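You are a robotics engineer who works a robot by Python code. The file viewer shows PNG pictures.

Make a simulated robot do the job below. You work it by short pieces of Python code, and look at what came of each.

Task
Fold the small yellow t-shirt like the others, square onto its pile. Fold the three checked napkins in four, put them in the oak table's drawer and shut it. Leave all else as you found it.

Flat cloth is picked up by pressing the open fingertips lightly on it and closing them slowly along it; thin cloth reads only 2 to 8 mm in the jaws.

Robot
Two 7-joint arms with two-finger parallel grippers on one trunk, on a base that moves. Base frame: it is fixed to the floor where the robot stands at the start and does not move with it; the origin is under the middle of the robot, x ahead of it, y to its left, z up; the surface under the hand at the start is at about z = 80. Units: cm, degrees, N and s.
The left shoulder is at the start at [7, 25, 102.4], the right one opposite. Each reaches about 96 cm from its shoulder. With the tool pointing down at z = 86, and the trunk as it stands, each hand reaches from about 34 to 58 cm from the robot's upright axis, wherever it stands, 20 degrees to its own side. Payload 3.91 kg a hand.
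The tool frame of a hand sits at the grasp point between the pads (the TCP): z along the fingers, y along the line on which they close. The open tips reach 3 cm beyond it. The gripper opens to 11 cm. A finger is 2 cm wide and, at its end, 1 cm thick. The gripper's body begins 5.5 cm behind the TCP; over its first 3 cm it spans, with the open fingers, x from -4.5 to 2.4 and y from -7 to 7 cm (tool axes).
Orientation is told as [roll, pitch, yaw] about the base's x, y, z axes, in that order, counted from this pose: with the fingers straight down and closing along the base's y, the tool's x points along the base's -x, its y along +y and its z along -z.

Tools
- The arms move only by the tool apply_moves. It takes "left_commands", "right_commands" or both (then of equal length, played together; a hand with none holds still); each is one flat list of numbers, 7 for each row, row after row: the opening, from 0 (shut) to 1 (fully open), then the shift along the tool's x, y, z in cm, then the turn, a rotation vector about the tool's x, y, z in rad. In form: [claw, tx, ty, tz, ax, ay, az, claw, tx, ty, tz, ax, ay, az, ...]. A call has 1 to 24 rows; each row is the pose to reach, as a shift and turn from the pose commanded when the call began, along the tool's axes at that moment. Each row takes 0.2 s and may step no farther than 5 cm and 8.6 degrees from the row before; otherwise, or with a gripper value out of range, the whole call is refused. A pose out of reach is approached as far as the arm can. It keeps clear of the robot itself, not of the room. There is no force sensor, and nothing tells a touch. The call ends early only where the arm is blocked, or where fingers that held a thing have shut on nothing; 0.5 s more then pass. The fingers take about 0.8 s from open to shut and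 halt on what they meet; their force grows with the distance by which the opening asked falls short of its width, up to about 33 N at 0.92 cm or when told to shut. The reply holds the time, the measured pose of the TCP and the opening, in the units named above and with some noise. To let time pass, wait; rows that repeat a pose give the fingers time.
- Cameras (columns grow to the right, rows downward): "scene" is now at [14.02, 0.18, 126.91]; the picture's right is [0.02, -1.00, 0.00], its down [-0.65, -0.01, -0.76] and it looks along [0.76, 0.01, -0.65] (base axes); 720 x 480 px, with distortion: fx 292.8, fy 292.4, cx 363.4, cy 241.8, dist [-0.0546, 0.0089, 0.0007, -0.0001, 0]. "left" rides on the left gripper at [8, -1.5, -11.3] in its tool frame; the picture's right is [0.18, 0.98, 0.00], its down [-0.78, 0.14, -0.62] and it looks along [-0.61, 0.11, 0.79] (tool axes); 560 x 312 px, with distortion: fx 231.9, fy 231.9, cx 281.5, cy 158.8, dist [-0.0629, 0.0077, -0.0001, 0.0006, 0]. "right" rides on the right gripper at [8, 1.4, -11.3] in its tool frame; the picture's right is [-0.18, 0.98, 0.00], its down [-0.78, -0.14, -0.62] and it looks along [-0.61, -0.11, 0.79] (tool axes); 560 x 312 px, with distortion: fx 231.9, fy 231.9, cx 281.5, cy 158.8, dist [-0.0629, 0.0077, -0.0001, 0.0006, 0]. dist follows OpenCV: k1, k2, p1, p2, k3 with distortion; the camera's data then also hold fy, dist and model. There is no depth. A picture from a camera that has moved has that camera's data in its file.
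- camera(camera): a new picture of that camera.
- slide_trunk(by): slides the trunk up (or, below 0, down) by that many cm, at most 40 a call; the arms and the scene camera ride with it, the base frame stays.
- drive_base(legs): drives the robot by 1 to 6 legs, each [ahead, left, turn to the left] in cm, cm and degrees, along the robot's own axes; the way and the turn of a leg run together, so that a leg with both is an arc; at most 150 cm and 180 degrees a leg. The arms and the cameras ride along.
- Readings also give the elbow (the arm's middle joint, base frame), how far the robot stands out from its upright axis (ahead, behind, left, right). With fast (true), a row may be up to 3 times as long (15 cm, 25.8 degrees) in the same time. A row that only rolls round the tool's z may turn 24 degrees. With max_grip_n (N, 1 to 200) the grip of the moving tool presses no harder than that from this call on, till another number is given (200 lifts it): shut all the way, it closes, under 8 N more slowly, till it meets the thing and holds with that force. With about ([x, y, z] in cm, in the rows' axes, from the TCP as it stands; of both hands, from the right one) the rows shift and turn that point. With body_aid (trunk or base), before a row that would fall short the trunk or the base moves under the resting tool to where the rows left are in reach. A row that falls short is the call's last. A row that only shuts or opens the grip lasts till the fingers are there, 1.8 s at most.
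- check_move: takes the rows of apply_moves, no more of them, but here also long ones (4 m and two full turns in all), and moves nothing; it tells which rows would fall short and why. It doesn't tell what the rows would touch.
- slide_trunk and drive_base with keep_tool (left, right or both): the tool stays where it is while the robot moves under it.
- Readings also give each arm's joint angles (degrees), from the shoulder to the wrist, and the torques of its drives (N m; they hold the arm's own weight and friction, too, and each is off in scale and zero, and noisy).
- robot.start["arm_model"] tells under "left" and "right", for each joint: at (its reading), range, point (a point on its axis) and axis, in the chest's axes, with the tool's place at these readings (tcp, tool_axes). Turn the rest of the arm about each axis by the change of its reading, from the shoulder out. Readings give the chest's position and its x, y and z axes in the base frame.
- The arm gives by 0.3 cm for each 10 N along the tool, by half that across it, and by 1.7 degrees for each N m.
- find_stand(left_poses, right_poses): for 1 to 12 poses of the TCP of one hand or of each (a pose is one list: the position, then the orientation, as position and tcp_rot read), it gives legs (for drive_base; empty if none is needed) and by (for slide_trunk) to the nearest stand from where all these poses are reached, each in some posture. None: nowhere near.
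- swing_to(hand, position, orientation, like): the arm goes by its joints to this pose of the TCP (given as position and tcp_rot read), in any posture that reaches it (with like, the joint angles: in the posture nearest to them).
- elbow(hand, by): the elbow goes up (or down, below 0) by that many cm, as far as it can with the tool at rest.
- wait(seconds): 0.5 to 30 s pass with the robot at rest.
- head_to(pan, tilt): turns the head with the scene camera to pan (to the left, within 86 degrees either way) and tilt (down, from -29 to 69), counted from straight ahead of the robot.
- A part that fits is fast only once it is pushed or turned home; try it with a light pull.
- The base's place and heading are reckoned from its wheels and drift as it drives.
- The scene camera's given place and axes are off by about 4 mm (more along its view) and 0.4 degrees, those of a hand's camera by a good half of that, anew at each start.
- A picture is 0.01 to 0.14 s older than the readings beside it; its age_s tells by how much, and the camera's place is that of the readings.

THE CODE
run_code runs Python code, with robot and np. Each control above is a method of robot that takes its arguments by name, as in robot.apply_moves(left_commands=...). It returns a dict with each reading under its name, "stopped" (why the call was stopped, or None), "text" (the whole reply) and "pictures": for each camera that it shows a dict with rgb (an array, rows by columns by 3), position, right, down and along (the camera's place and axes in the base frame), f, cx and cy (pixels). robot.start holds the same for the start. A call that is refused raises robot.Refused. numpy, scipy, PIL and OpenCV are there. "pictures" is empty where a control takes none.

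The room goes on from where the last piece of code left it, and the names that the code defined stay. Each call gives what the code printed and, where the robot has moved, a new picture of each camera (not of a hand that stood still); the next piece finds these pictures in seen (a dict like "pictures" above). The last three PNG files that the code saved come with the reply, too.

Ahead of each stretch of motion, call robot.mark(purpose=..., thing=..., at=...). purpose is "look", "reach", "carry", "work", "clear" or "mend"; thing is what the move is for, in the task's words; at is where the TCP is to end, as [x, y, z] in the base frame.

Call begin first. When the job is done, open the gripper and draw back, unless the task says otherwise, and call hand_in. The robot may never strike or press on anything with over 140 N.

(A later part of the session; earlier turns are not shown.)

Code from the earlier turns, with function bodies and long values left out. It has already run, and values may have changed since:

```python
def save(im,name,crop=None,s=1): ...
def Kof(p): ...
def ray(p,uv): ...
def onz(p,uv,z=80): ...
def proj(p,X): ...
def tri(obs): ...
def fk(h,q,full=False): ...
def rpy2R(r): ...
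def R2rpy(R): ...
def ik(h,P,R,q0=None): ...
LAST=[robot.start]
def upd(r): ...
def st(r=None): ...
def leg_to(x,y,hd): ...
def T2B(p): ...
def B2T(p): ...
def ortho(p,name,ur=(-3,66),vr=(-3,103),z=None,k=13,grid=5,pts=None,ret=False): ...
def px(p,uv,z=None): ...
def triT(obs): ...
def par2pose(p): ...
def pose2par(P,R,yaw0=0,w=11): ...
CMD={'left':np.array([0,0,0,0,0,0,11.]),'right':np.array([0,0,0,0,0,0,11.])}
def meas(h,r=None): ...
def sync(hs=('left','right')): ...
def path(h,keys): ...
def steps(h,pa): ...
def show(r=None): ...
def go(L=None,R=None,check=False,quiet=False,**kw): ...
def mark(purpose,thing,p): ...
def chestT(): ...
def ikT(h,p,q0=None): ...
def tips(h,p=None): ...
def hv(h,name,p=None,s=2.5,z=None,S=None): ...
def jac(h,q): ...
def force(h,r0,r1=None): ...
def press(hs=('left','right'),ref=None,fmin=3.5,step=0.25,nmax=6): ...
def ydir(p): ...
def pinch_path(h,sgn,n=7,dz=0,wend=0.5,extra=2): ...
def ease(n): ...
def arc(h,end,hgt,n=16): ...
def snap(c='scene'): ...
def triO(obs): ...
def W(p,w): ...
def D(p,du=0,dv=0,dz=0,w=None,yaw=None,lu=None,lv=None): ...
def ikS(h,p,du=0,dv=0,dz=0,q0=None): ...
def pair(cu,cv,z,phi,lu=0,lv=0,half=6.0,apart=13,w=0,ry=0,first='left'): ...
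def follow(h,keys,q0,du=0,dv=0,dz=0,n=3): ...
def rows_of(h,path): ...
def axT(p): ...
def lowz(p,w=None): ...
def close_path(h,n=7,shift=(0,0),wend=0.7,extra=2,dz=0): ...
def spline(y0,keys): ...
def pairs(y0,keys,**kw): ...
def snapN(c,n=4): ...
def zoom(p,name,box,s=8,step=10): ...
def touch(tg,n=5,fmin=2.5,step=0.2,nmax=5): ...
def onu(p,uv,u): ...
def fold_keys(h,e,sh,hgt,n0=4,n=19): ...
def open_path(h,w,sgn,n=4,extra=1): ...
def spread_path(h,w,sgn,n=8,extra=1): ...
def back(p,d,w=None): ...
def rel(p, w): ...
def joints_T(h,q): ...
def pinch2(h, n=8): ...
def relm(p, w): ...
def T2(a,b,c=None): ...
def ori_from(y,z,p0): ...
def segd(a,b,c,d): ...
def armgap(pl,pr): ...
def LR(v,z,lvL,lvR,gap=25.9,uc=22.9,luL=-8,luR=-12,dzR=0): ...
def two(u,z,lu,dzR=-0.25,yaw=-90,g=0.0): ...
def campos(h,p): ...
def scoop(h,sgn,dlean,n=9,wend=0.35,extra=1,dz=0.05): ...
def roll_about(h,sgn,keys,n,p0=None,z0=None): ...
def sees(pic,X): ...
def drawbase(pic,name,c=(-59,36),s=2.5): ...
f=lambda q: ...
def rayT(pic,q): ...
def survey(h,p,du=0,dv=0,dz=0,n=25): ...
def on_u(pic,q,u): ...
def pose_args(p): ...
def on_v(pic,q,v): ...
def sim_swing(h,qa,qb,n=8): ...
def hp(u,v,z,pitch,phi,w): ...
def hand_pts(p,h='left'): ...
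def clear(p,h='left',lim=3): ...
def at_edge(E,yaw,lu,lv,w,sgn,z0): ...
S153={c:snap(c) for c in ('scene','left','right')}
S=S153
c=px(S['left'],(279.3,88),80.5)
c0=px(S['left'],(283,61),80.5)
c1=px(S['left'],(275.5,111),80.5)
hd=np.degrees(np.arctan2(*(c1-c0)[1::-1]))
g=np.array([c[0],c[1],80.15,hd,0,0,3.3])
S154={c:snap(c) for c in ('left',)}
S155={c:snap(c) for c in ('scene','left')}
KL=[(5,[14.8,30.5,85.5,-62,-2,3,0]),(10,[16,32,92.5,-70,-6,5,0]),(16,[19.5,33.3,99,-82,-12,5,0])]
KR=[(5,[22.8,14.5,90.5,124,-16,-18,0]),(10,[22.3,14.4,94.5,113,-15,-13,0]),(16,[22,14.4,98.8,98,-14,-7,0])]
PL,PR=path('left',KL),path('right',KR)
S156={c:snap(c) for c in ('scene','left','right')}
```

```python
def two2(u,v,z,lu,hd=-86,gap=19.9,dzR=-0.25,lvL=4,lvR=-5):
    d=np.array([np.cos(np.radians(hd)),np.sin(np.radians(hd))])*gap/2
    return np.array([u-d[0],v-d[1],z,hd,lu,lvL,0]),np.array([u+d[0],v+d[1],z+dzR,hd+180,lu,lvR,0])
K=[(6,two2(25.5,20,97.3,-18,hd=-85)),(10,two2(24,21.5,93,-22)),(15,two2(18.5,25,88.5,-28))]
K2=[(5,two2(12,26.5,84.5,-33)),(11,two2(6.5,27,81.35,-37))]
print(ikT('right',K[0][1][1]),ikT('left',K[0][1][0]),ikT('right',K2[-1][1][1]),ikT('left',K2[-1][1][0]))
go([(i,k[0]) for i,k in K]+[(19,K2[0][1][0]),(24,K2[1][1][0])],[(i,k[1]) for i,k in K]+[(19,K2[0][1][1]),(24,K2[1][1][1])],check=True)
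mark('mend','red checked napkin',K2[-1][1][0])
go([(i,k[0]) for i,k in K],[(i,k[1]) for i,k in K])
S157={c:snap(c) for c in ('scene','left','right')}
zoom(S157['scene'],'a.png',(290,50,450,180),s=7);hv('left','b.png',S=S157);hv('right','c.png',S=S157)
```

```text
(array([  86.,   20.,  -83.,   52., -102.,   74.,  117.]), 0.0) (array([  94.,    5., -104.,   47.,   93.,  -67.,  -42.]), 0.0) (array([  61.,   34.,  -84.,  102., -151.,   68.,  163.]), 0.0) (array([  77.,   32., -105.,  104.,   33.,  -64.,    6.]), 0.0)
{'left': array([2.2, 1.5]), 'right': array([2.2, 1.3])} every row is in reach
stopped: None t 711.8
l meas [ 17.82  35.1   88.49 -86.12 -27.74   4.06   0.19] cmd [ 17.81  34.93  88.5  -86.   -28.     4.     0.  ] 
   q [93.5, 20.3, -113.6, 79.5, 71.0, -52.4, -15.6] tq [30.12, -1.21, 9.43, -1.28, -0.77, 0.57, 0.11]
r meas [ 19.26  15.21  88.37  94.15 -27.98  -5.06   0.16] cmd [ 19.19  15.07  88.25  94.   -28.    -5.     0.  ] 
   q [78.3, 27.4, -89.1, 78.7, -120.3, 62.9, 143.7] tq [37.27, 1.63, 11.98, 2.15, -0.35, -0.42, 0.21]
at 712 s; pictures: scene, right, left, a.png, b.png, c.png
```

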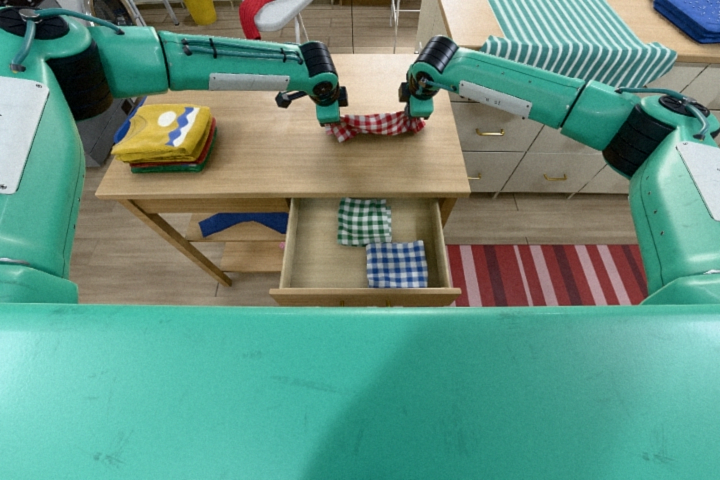

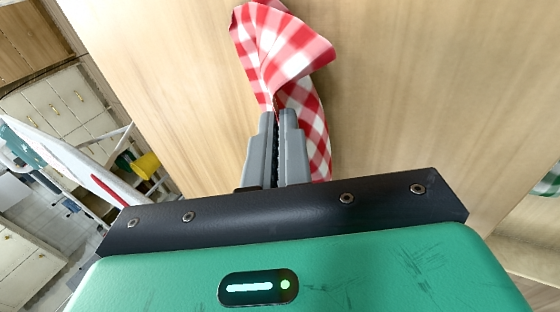

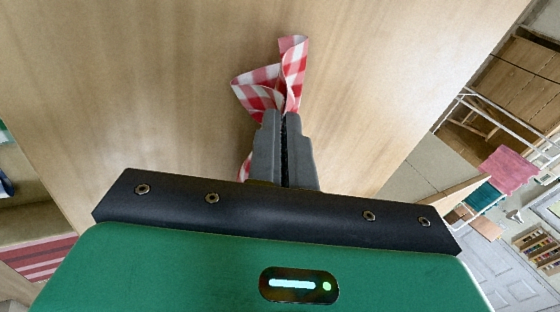

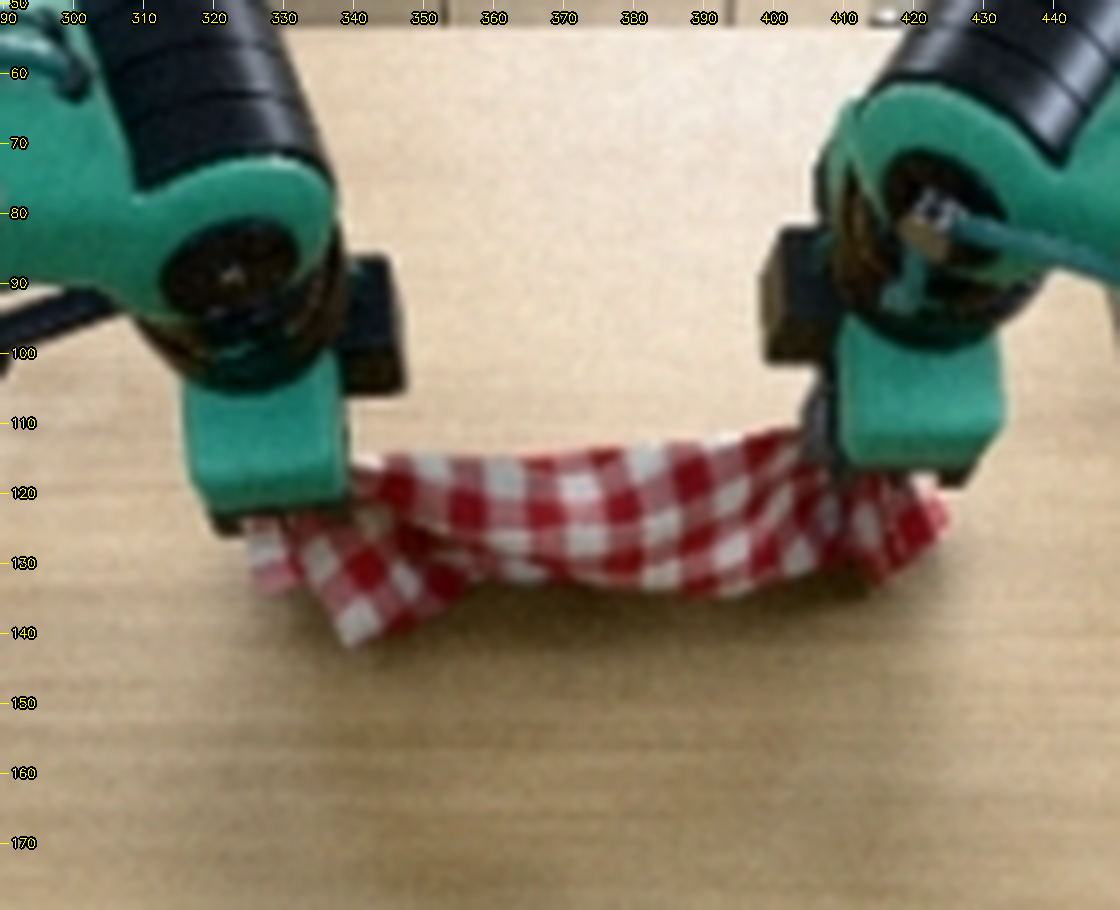

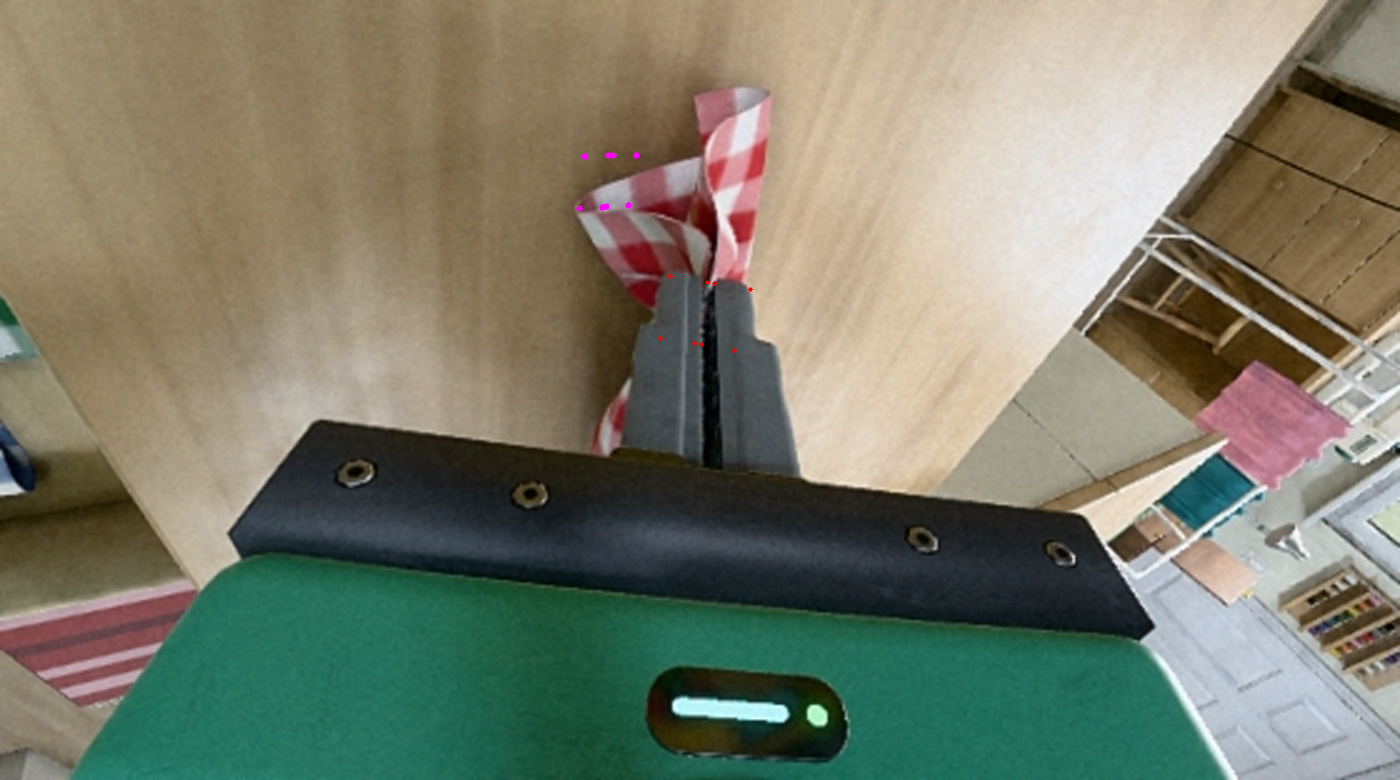

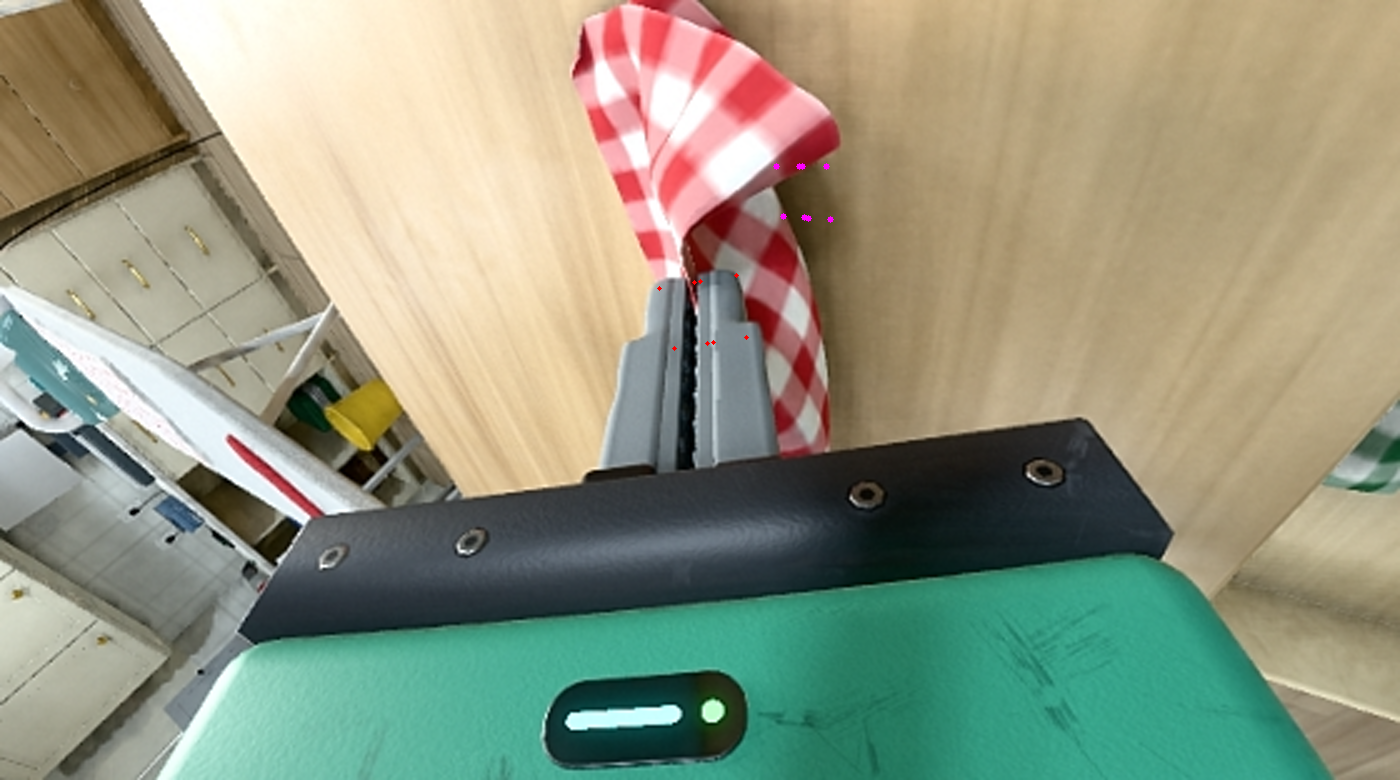

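```python
K=[(4,two2(22,23.5,93,-24,gap=20.1)),(8,two2(26,22.5,95,-22,gap=20.1)),(12,two2(22.5,23.5,93.4,-25,gap=20.1)),(17,two2(15.5,25.5,91.2,-30,gap=20.1))]
go([(i,k[0]) for i,k in K],[(i,k[1]) for i,k in K],check=True)
go([(i,k[0]) for i,k in K],[(i,k[1]) for i,k in K])
S158={c:snap(c) for c in ('scene','left','right')}
zoom(S158['scene'],'a.png',(290,50,450,180),s=7);hv('left','b.png',S=S158);hv('right','c.png',S=S158)
```

```text
{'left': array([2. , 1.3]), 'right': array([2. , 1.3])} every row is in reach
stopped: None t 715.7
l meas [ 14.82  35.75  91.19 -86.19 -29.73   4.1    0.19] cmd [ 14.8   35.53  91.2  -86.   -30.     4.     0.  ] 
   q [97.3, 23.8, -114.8, 89.0, 67.1, -53.9, -8.8] tq [27.6, -1.09, 10.01, -1.7, -0.67, 0.33, 0.01]
r meas [ 16.22  15.65  91.02  93.93 -29.8   -4.99   0.16] cmd [ 16.2   15.47  90.95  94.   -30.    -5.     0.  ] 
   q [79.4, 30.6, -88.6, 87.8, -123.3, 66.2, 149.6] tq [34.64, 1.16, 12.59, 1.33, -0.55, -0.27, 0.34]
at 716 s; pictures: scene, right, left, a.png, b.png, c.png
```

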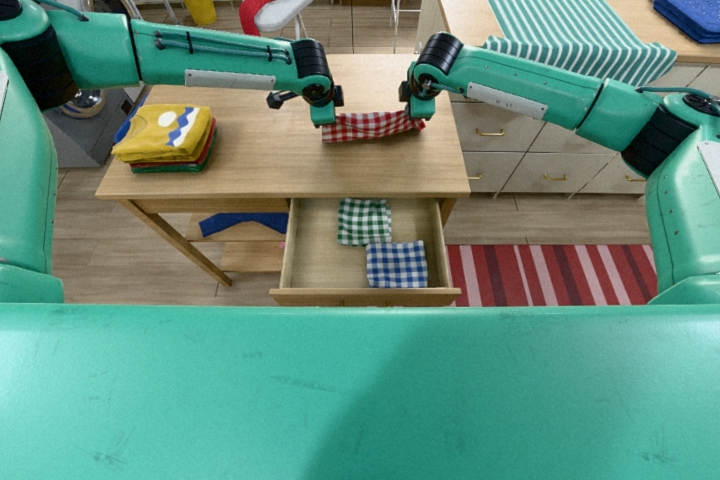

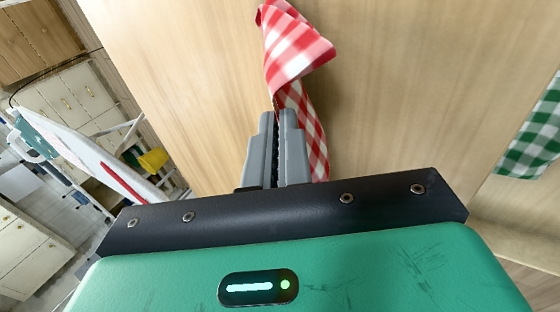

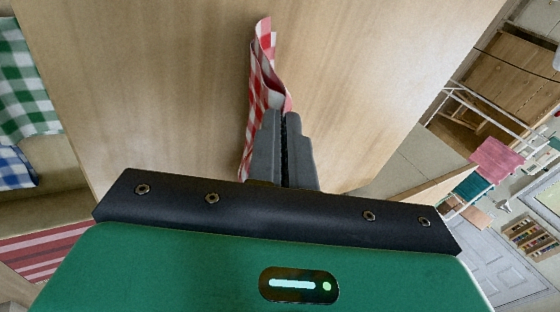

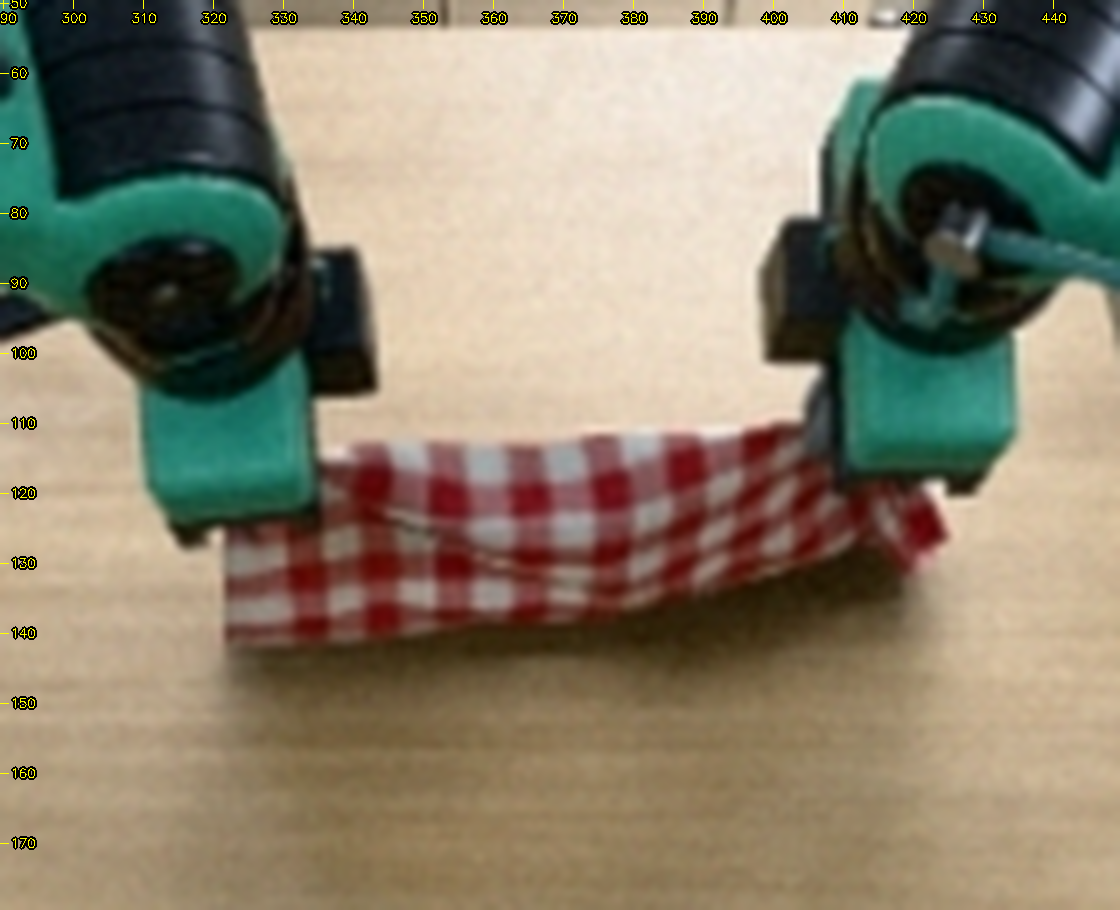

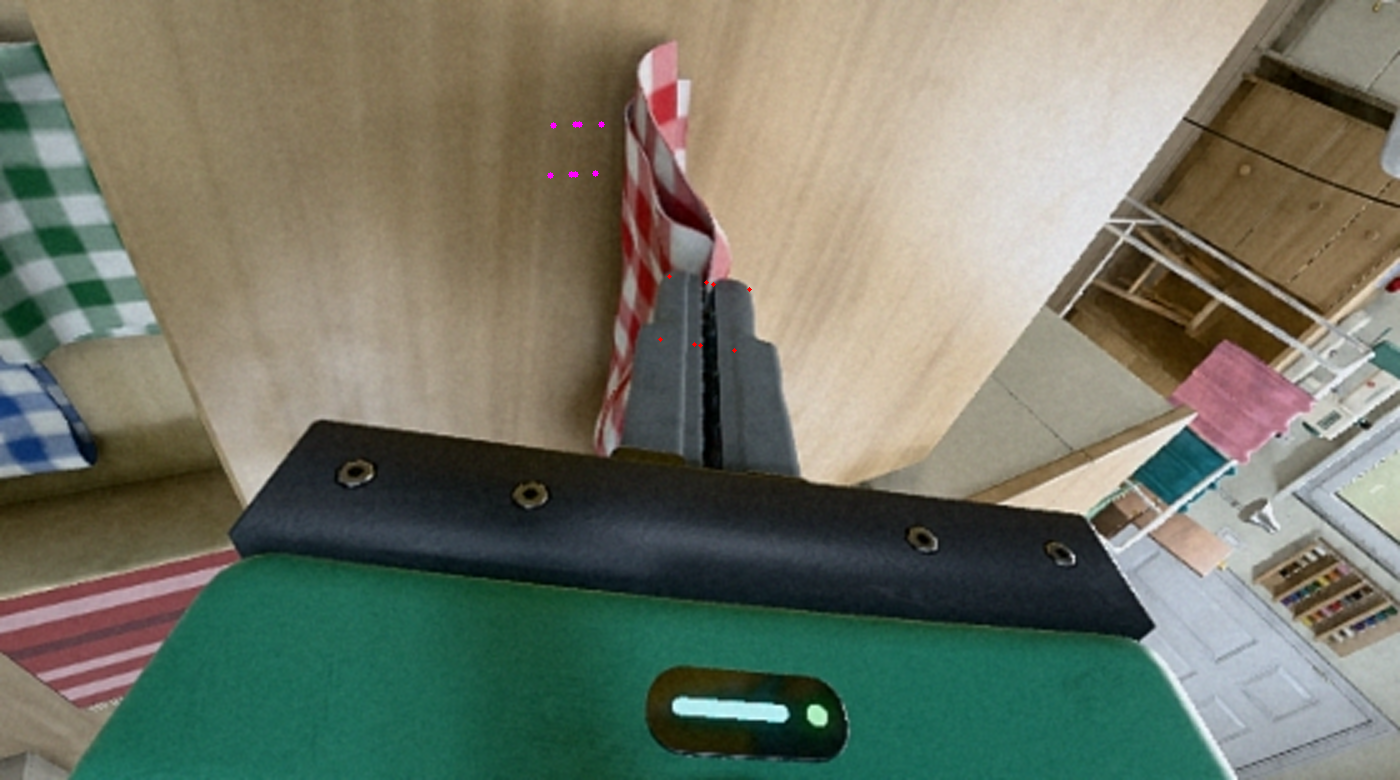

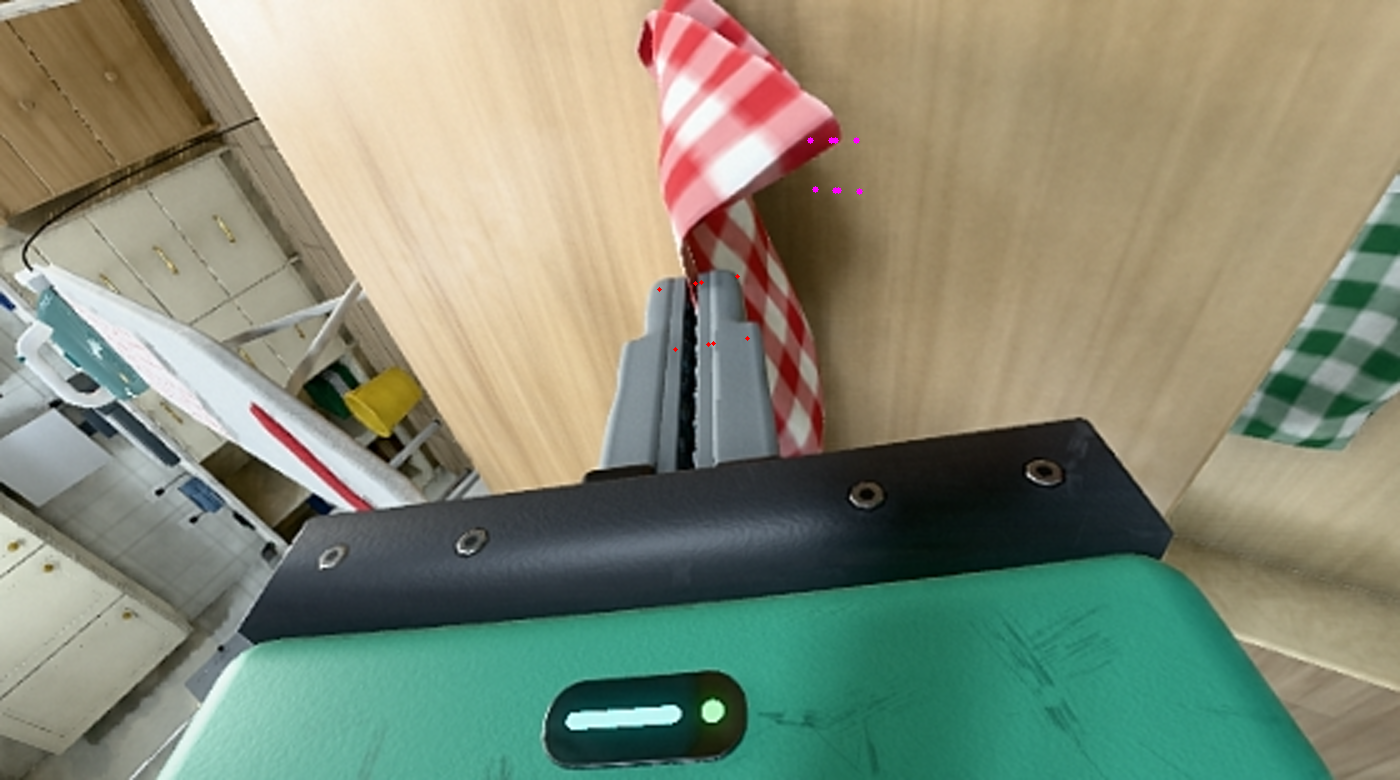

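```python
K=[(5,two2(11,27.5,88,-32,gap=20.1)),(9,two2(7.3,28.3,84.6,-34,gap=20.1)),(14,two2(4.5,28.5,81.45,-35,gap=20.1))]
print(ikT('right',K[-1][1][1]))
go([(i,k[0]) for i,k in K],[(i,k[1]) for i,k in K],check=True)
go([(i,k[0]) for i,k in K],[(i,k[1]) for i,k in K])
S159={c:snap(c) for c in ('scene','left','right')}
zoom(S159['scene'],'a.png',(280,100,450,210),s=7);hv('left','b.png',S=S159);hv('right','c.png',S=S159)
```

```text
(array([  67.,   33.,  -93.,  104., -147.,   68.,  169.]), 0.0)
{'left': array([1.6, 0.6]), 'right': array([1.6, 0.6])} every row is in reach
stopped: None t 719.8
l meas [  3.89  38.69  81.43 -86.08 -35.03   4.21   0.19] cmd [  3.8   38.53  81.45 -86.   -35.     4.     0.  ] 
   q [87.8, 31.3, -119.6, 108.0, 36.5, -57.9, 15.7] tq [24.97, -1.39, 9.34, 0.23, -0.73, 0.14, -0.01]
r meas [  5.22  18.62  81.3   93.79 -34.72  -4.97   0.16] cmd [  5.2   18.47  81.2   94.   -35.    -5.     0.  ] 
   q [63.6, 32.9, -88.1, 104.3, -148.4, 70.0, 166.7] tq [30.37, 1.74, 11.25, 4.02, -0.72, -0.28, 0.29]
at 720 s; pictures: scene, right, left, a.png, b.png, c.png
```

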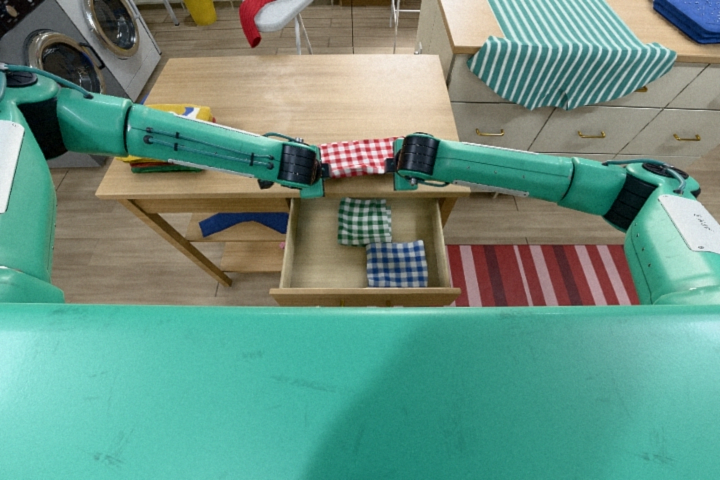

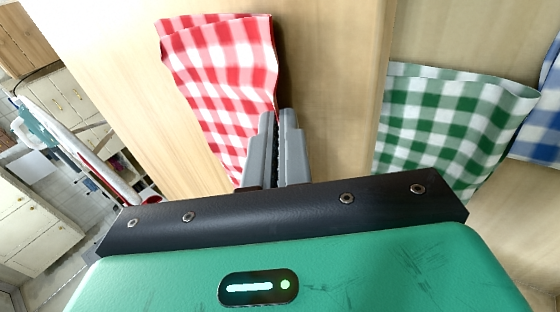

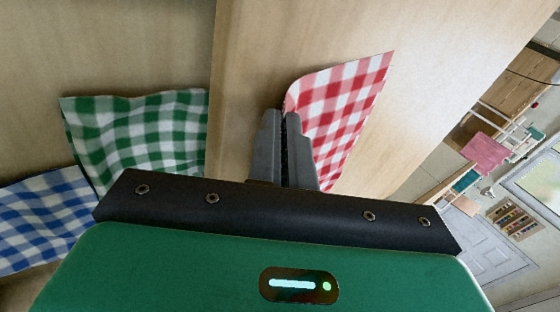

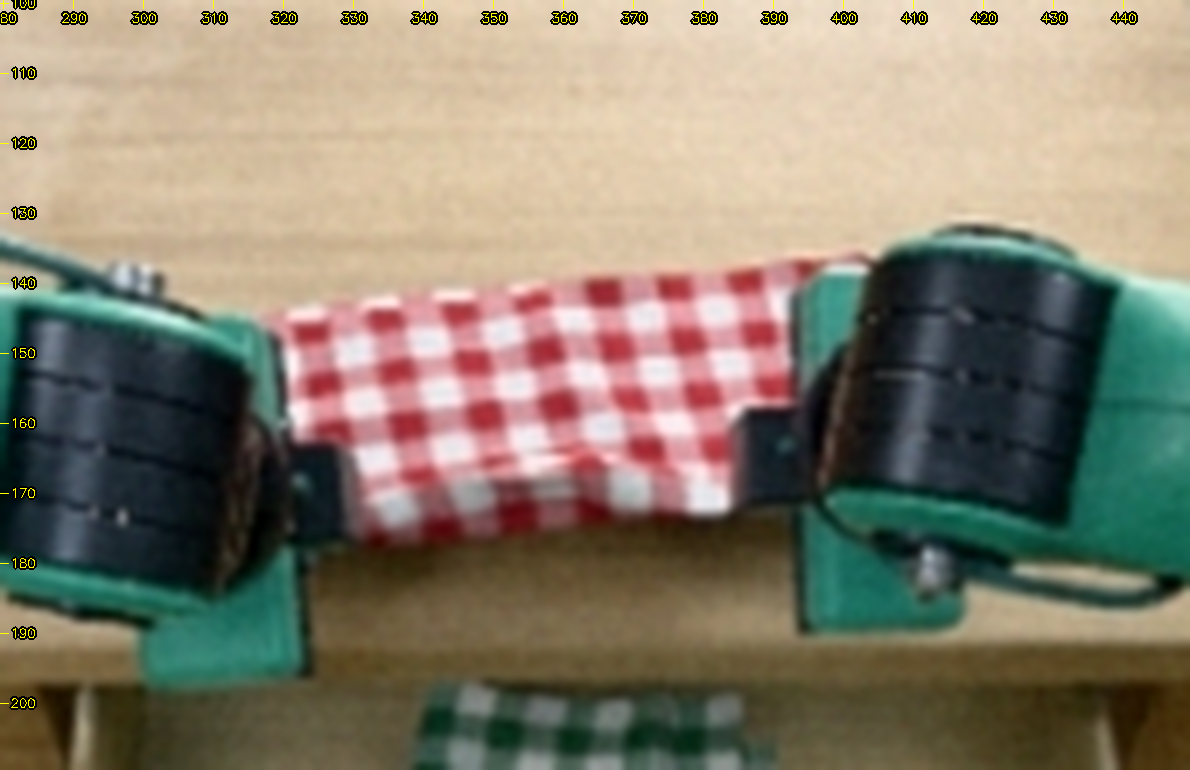

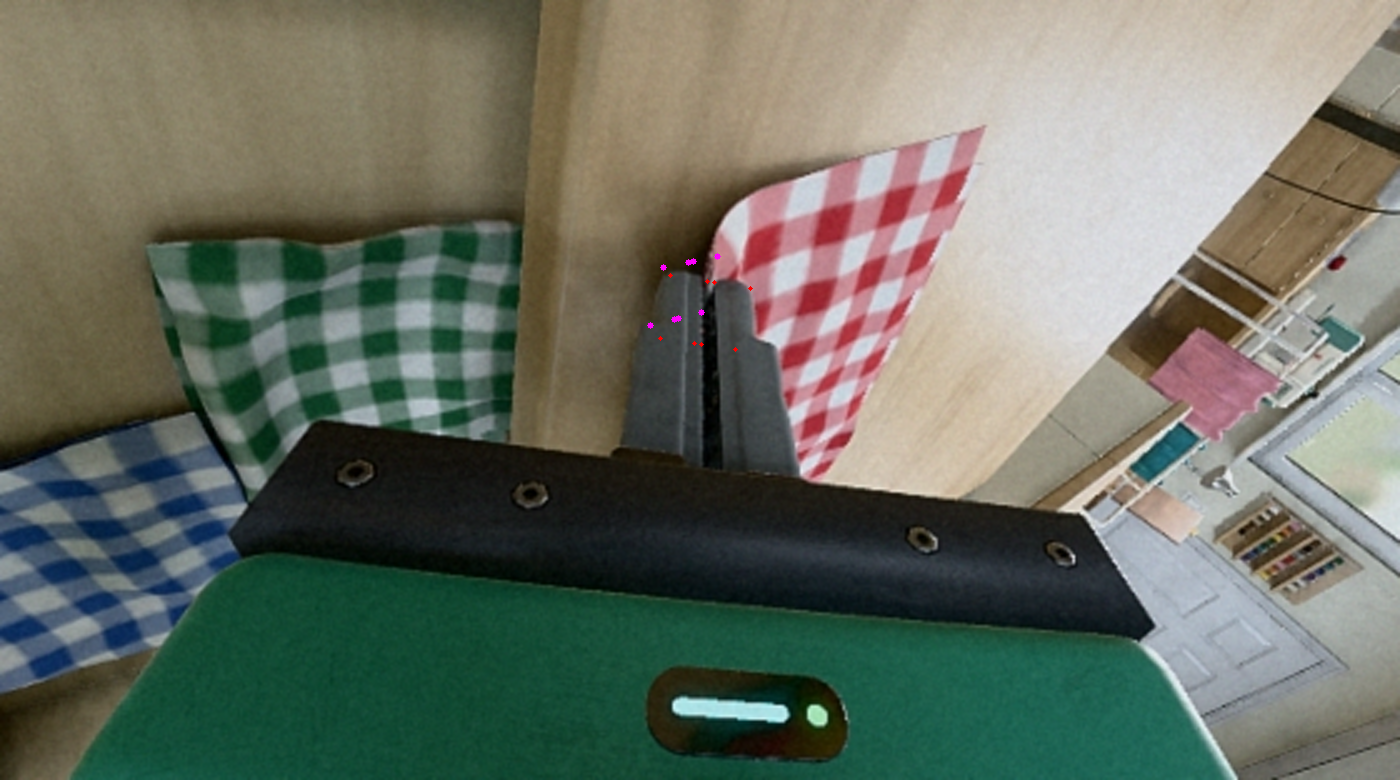

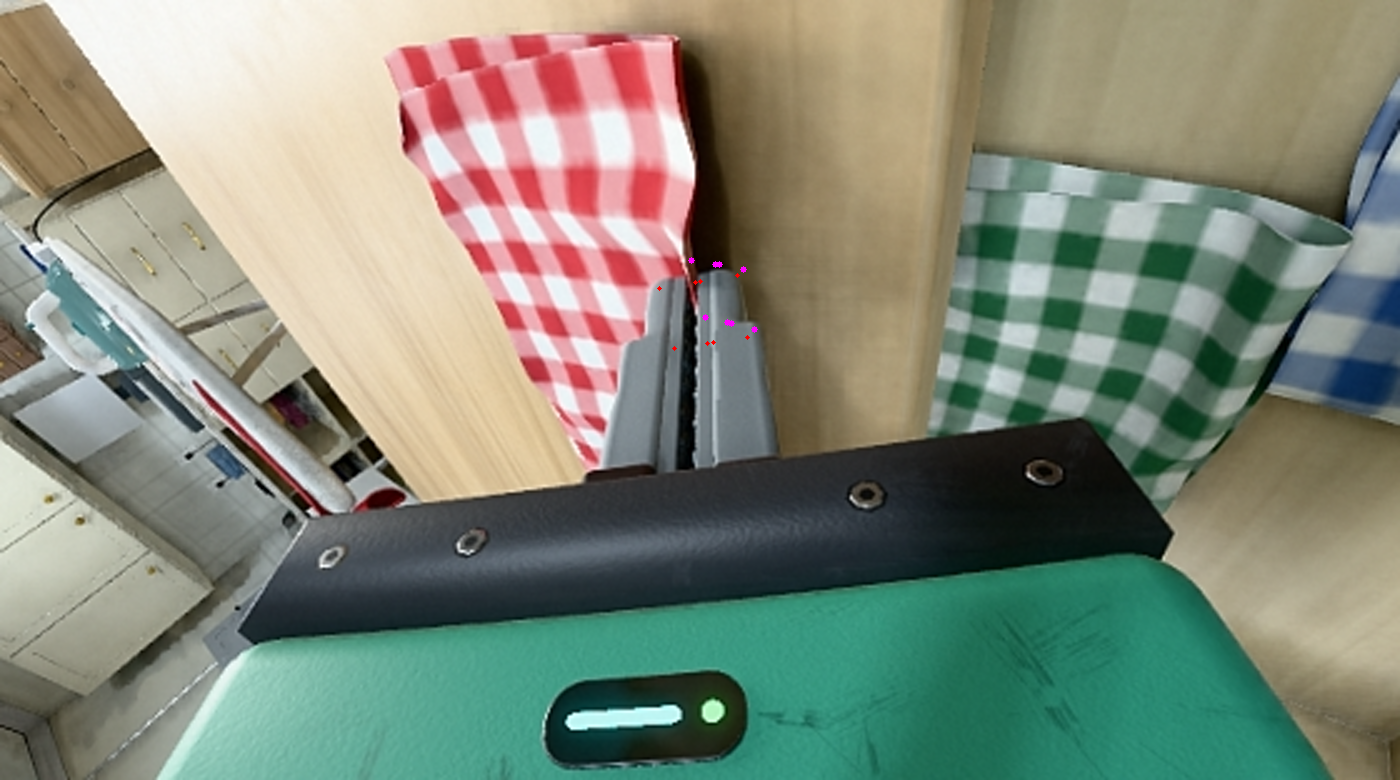

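```python
pl=CMD['left'].copy();pr=CMD['right'].copy()
a1=rel(pl,1.8);b1=relm(pr,1.8);a2=back(a1,2.8);b2=back(b1,2.8)
a3=np.array([4,37.5,89,-62,-24,4,3]);b3=np.array([2.5,12,90,100,-27,-7,2.2])
a4=np.array([10.3,26,85.8,4,0,0,6.6]);b4=np.array([-2,-8,99,130,-14,-10,3])
KL=[(3,a1),(6,a2),(11,a3),(23,a4)];KR=[(3,b1),(6,b2),(10,b3),(20,b4)]
PL,PR=path('left',KL),path('right',KR);print([armgap(PL[i],PR[min(i,19)])[0][0] for i in range(0,23,3)])
go(KL,KR,check=True)
mark('clear','red checked napkin',a2)
go(KL,KR)
S160={c:snap(c) for c in ('scene','left','right')}
ortho(S160['scene'],'a.png',ur=(-3,25),vr=(5,47),z=80.6,k=26);hv('left','b.png',S=S160,z=80.5);ortho(S160['left'],'c.png',ur=(0,22),vr=(8,44),z=80.6,k=32,grid=2)
```

```text
[np.float64(20.1), np.float64(20.2), np.float64(21.2), np.float64(25.9), np.float64(31.1), np.float64(34.9), np.float64(34.9), np.float64(34.9)]
{'left': array([1.7, 7.8]), 'right': array([3. , 4.2])} every row is in reach
stopped: None t 725.3
l meas [10.38 26.19 85.82  4.08  0.21 -0.09  6.5 ] cmd [10.3 26.  85.8  4.   0.   0.   6.6] 
   q [84.5, 6.9, -100.1, 62.6, 90.0, -78.0, 60.3] tq [30.54, -1.29, 9.42, -0.88, -0.12, 0.31, 0.03]
r meas [ -1.99  -7.9   98.99 129.98 -14.03 -10.04   2.98] cmd [ -2.  -8.  99. 130. -14. -10.   3.] 
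   q [79.3, 70.5, -76.8, 113.0, -94.3, 77.0, 92.1] tq [21.27, 3.9, 10.96, 1.18, -0.12, -0.6, 0.27]
at 725 s; pictures: scene, right, left, a.png, b.png, c.png
```

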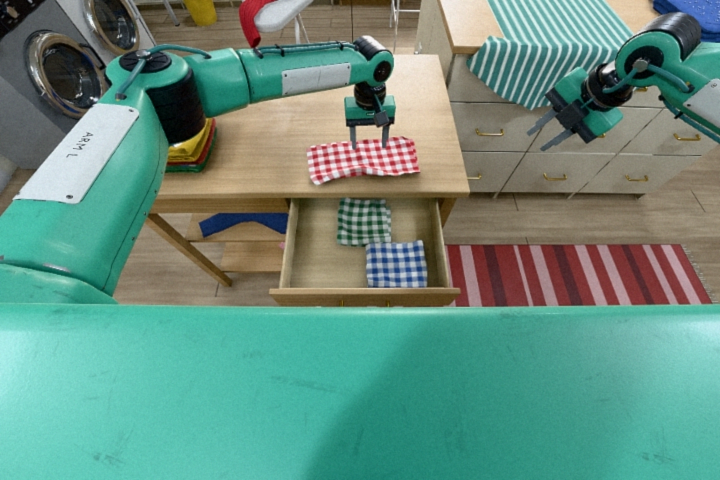

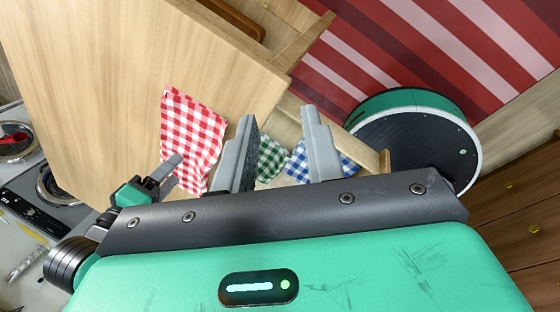

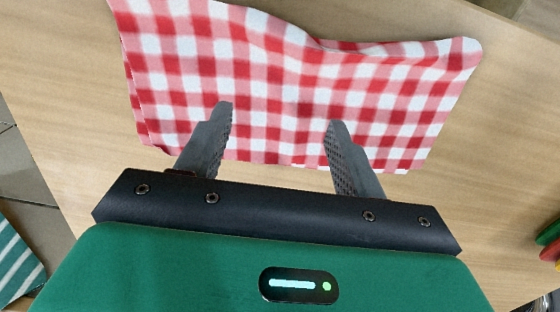

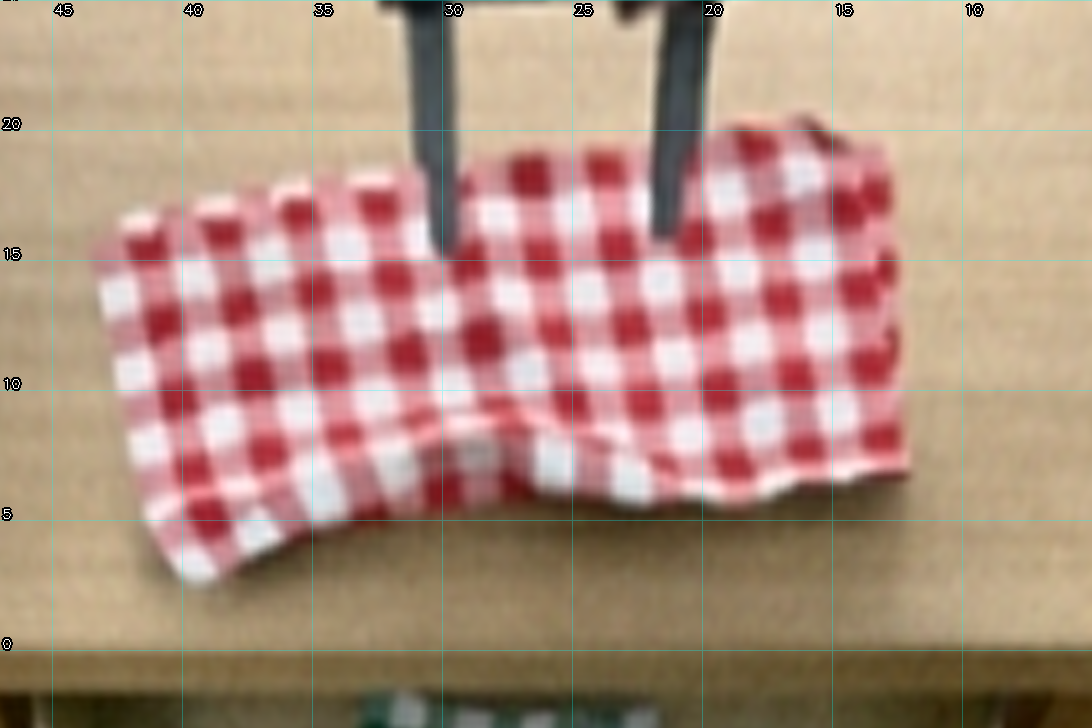

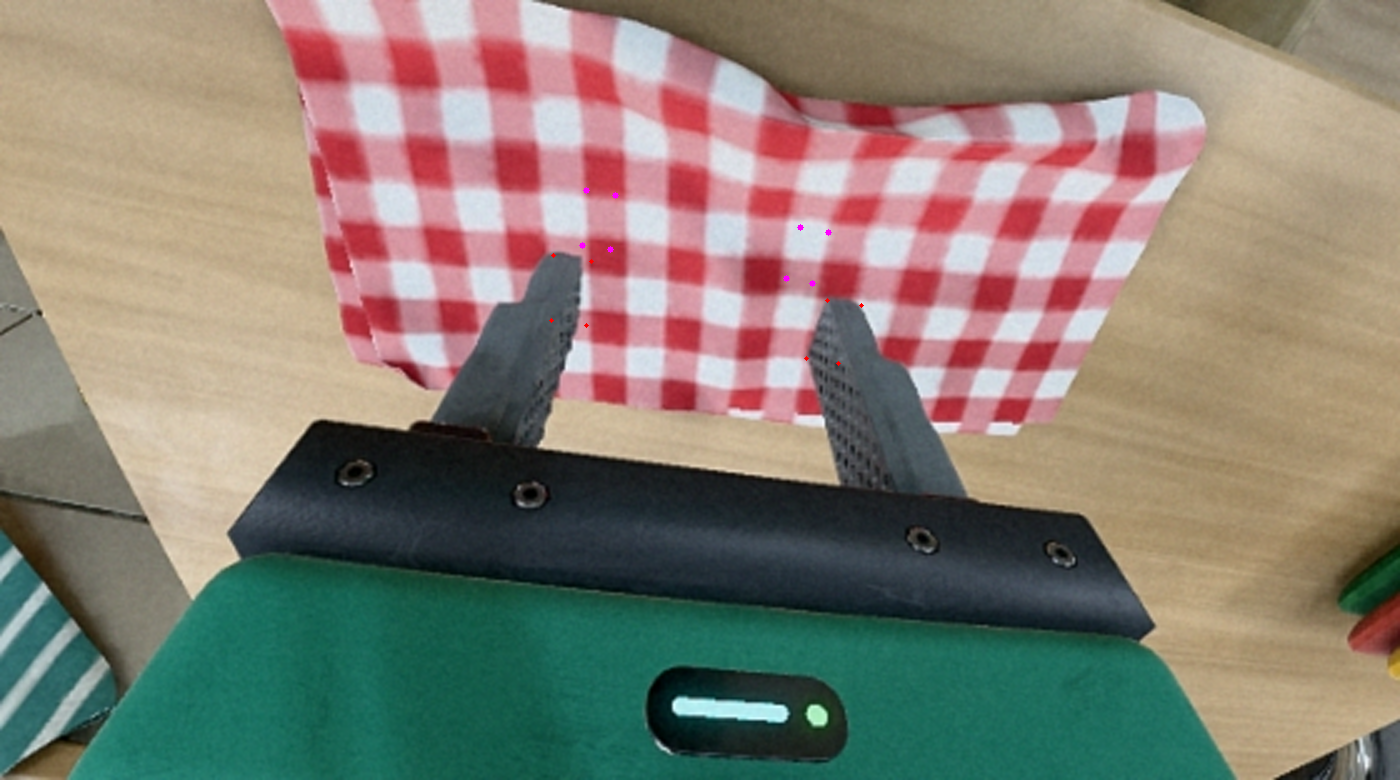

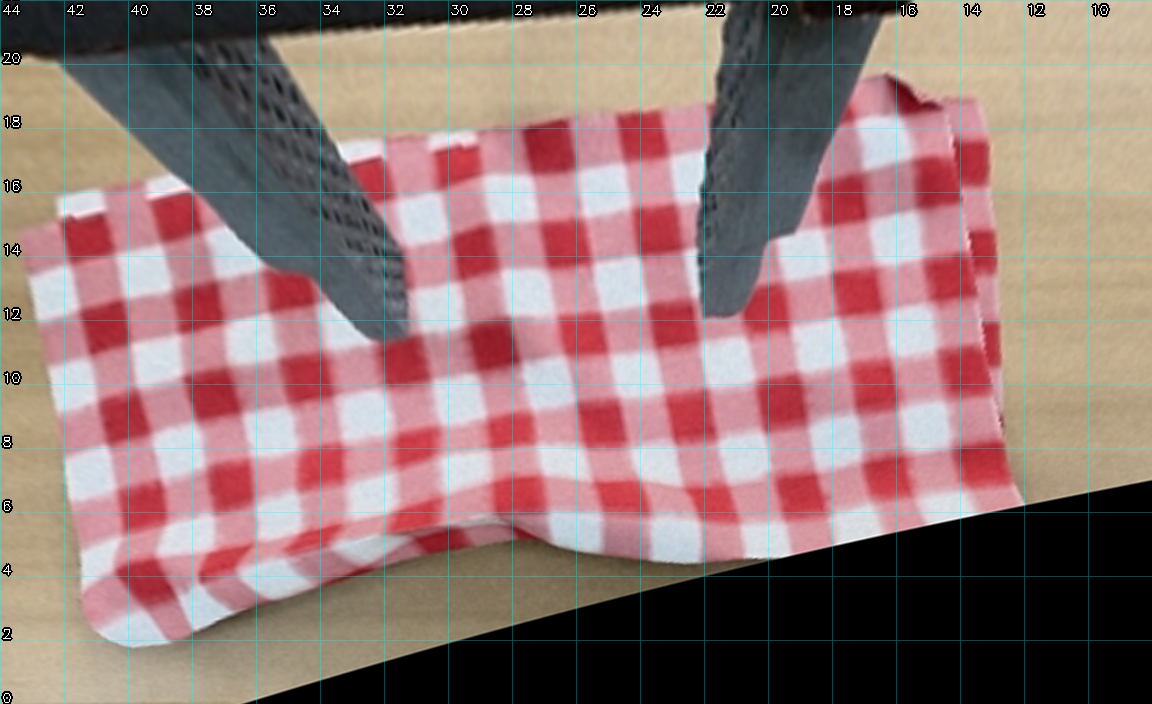

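```python
g=np.array([11.4,27.75,80.18,9,0,0,6.6])
mark('work','red checked napkin',g)
ref=LAST[0]
go([(5,D(g,dz=1.7))],None,quiet=True)
ref=touch({'left':g},n=3,fmin=4.5,step=0.1,nmax=4)
S161={c:snap(c) for c in ('left',)}
hv('left','b.png',S=S161,z=80.5);show()
```

```text
left z 80.36 [ 0.   -0.32  4.72]
stopped: None t 727.6
l meas [11.5  27.92 80.36  9.18  0.05 -0.3   6.5 ] cmd [11.4  27.75 80.18  9.    0.    0.    6.6 ] 
   q [80.4, 6.3, -102.2, 57.4, 88.7, -73.8, 61.5] tq [27.83, -1.15, 7.34, -0.41, -0.16, 0.35, -0.02]
r meas [ -2.03  -7.86  99.07 129.99 -14.09  -9.96   2.98] cmd [ -2.  -8.  99. 130. -14. -10.   3.] 
   q [79.2, 70.5, -76.8, 113.0, -94.3, 76.9, 92.1] tq [20.77, 3.96, 11.94, 1.26, -0.24, -0.67, 0.17]
at 728 s; pictures: scene, left, b.png
```

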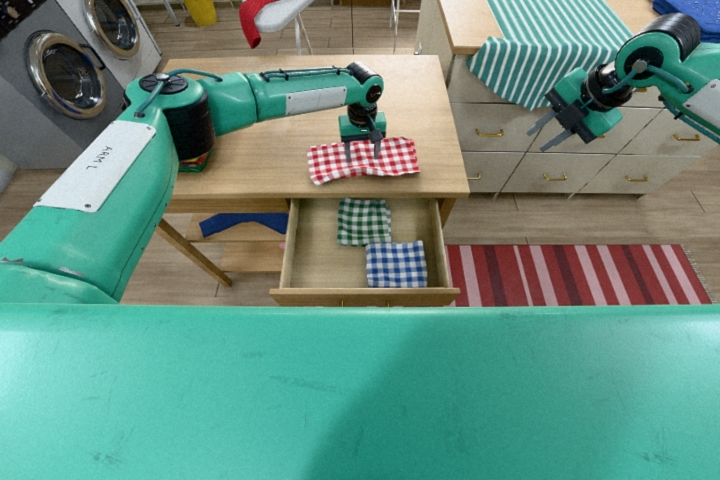

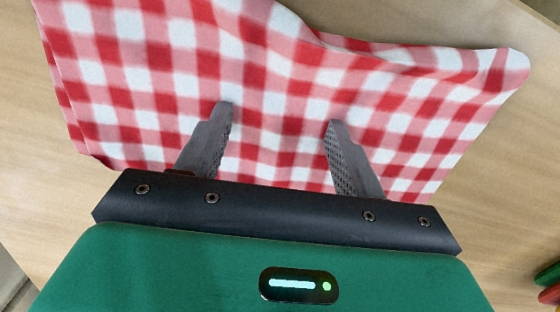

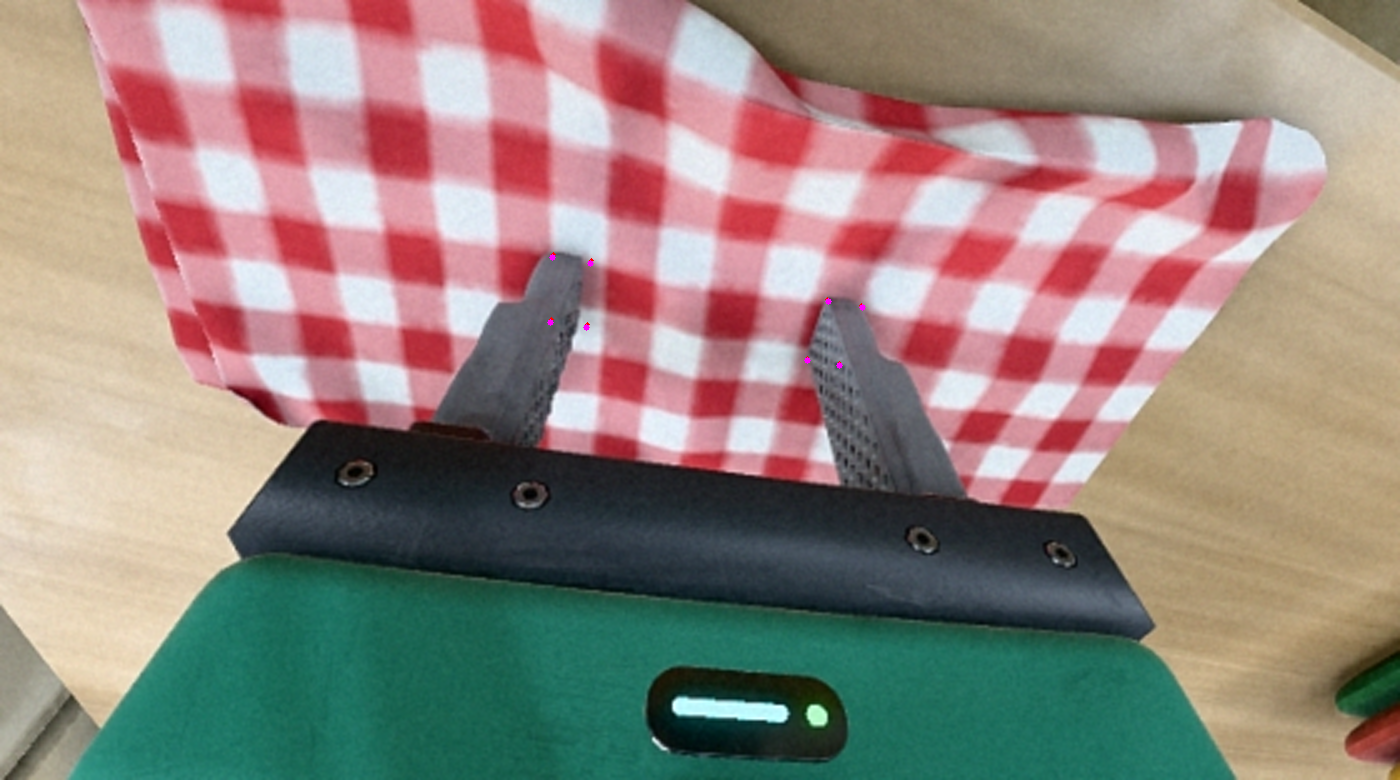

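```python
P=pinch_path('left',0,n=14,extra=1); k=np.minimum(np.arange(1,len(P)+1),14)
P[:,0]-=0.06*k*np.cos(np.radians(9)); P[:,1]-=0.06*k*np.sin(np.radians(9)); P[:,2]-=0.02
go(P,None);print(force('left',ref))
S162={c:snap(c) for c in ('scene','left','right')}
hv('left','b.png',S=S162,z=80.5);ortho(S162['scene'],'a.png',ur=(-3,25),vr=(5,47),z=80.6,k=26);zoom(S162['right'],'c.png',(140,70,250,200),s=7)
```

```text
stopped: None t 742.2
l meas [10.73 27.85 80.35  9.18  0.05 -0.3   0.26] cmd [10.57 27.62 80.16  9.    0.    0.    0.  ] 
   q [80.4, 7.1, -102.0, 59.6, 88.0, -73.9, 63.1] tq [27.29, -1.72, 7.27, 0.84, 0.17, 0.4, 0.22]
r meas [ -2.01  -7.85  99.03 129.98 -14.03 -10.04   2.98] cmd [ -2.  -8.  99. 130. -14. -10.   3.] 
   q [79.2, 70.5, -76.8, 112.9, -94.3, 76.9, 92.1] tq [21.36, 4.41, 11.92, 1.53, -0.16, -0.56, 0.11]
[1.83 0.61 4.78]
at 742 s; pictures: scene, left, b.png, a.png, c.png
```

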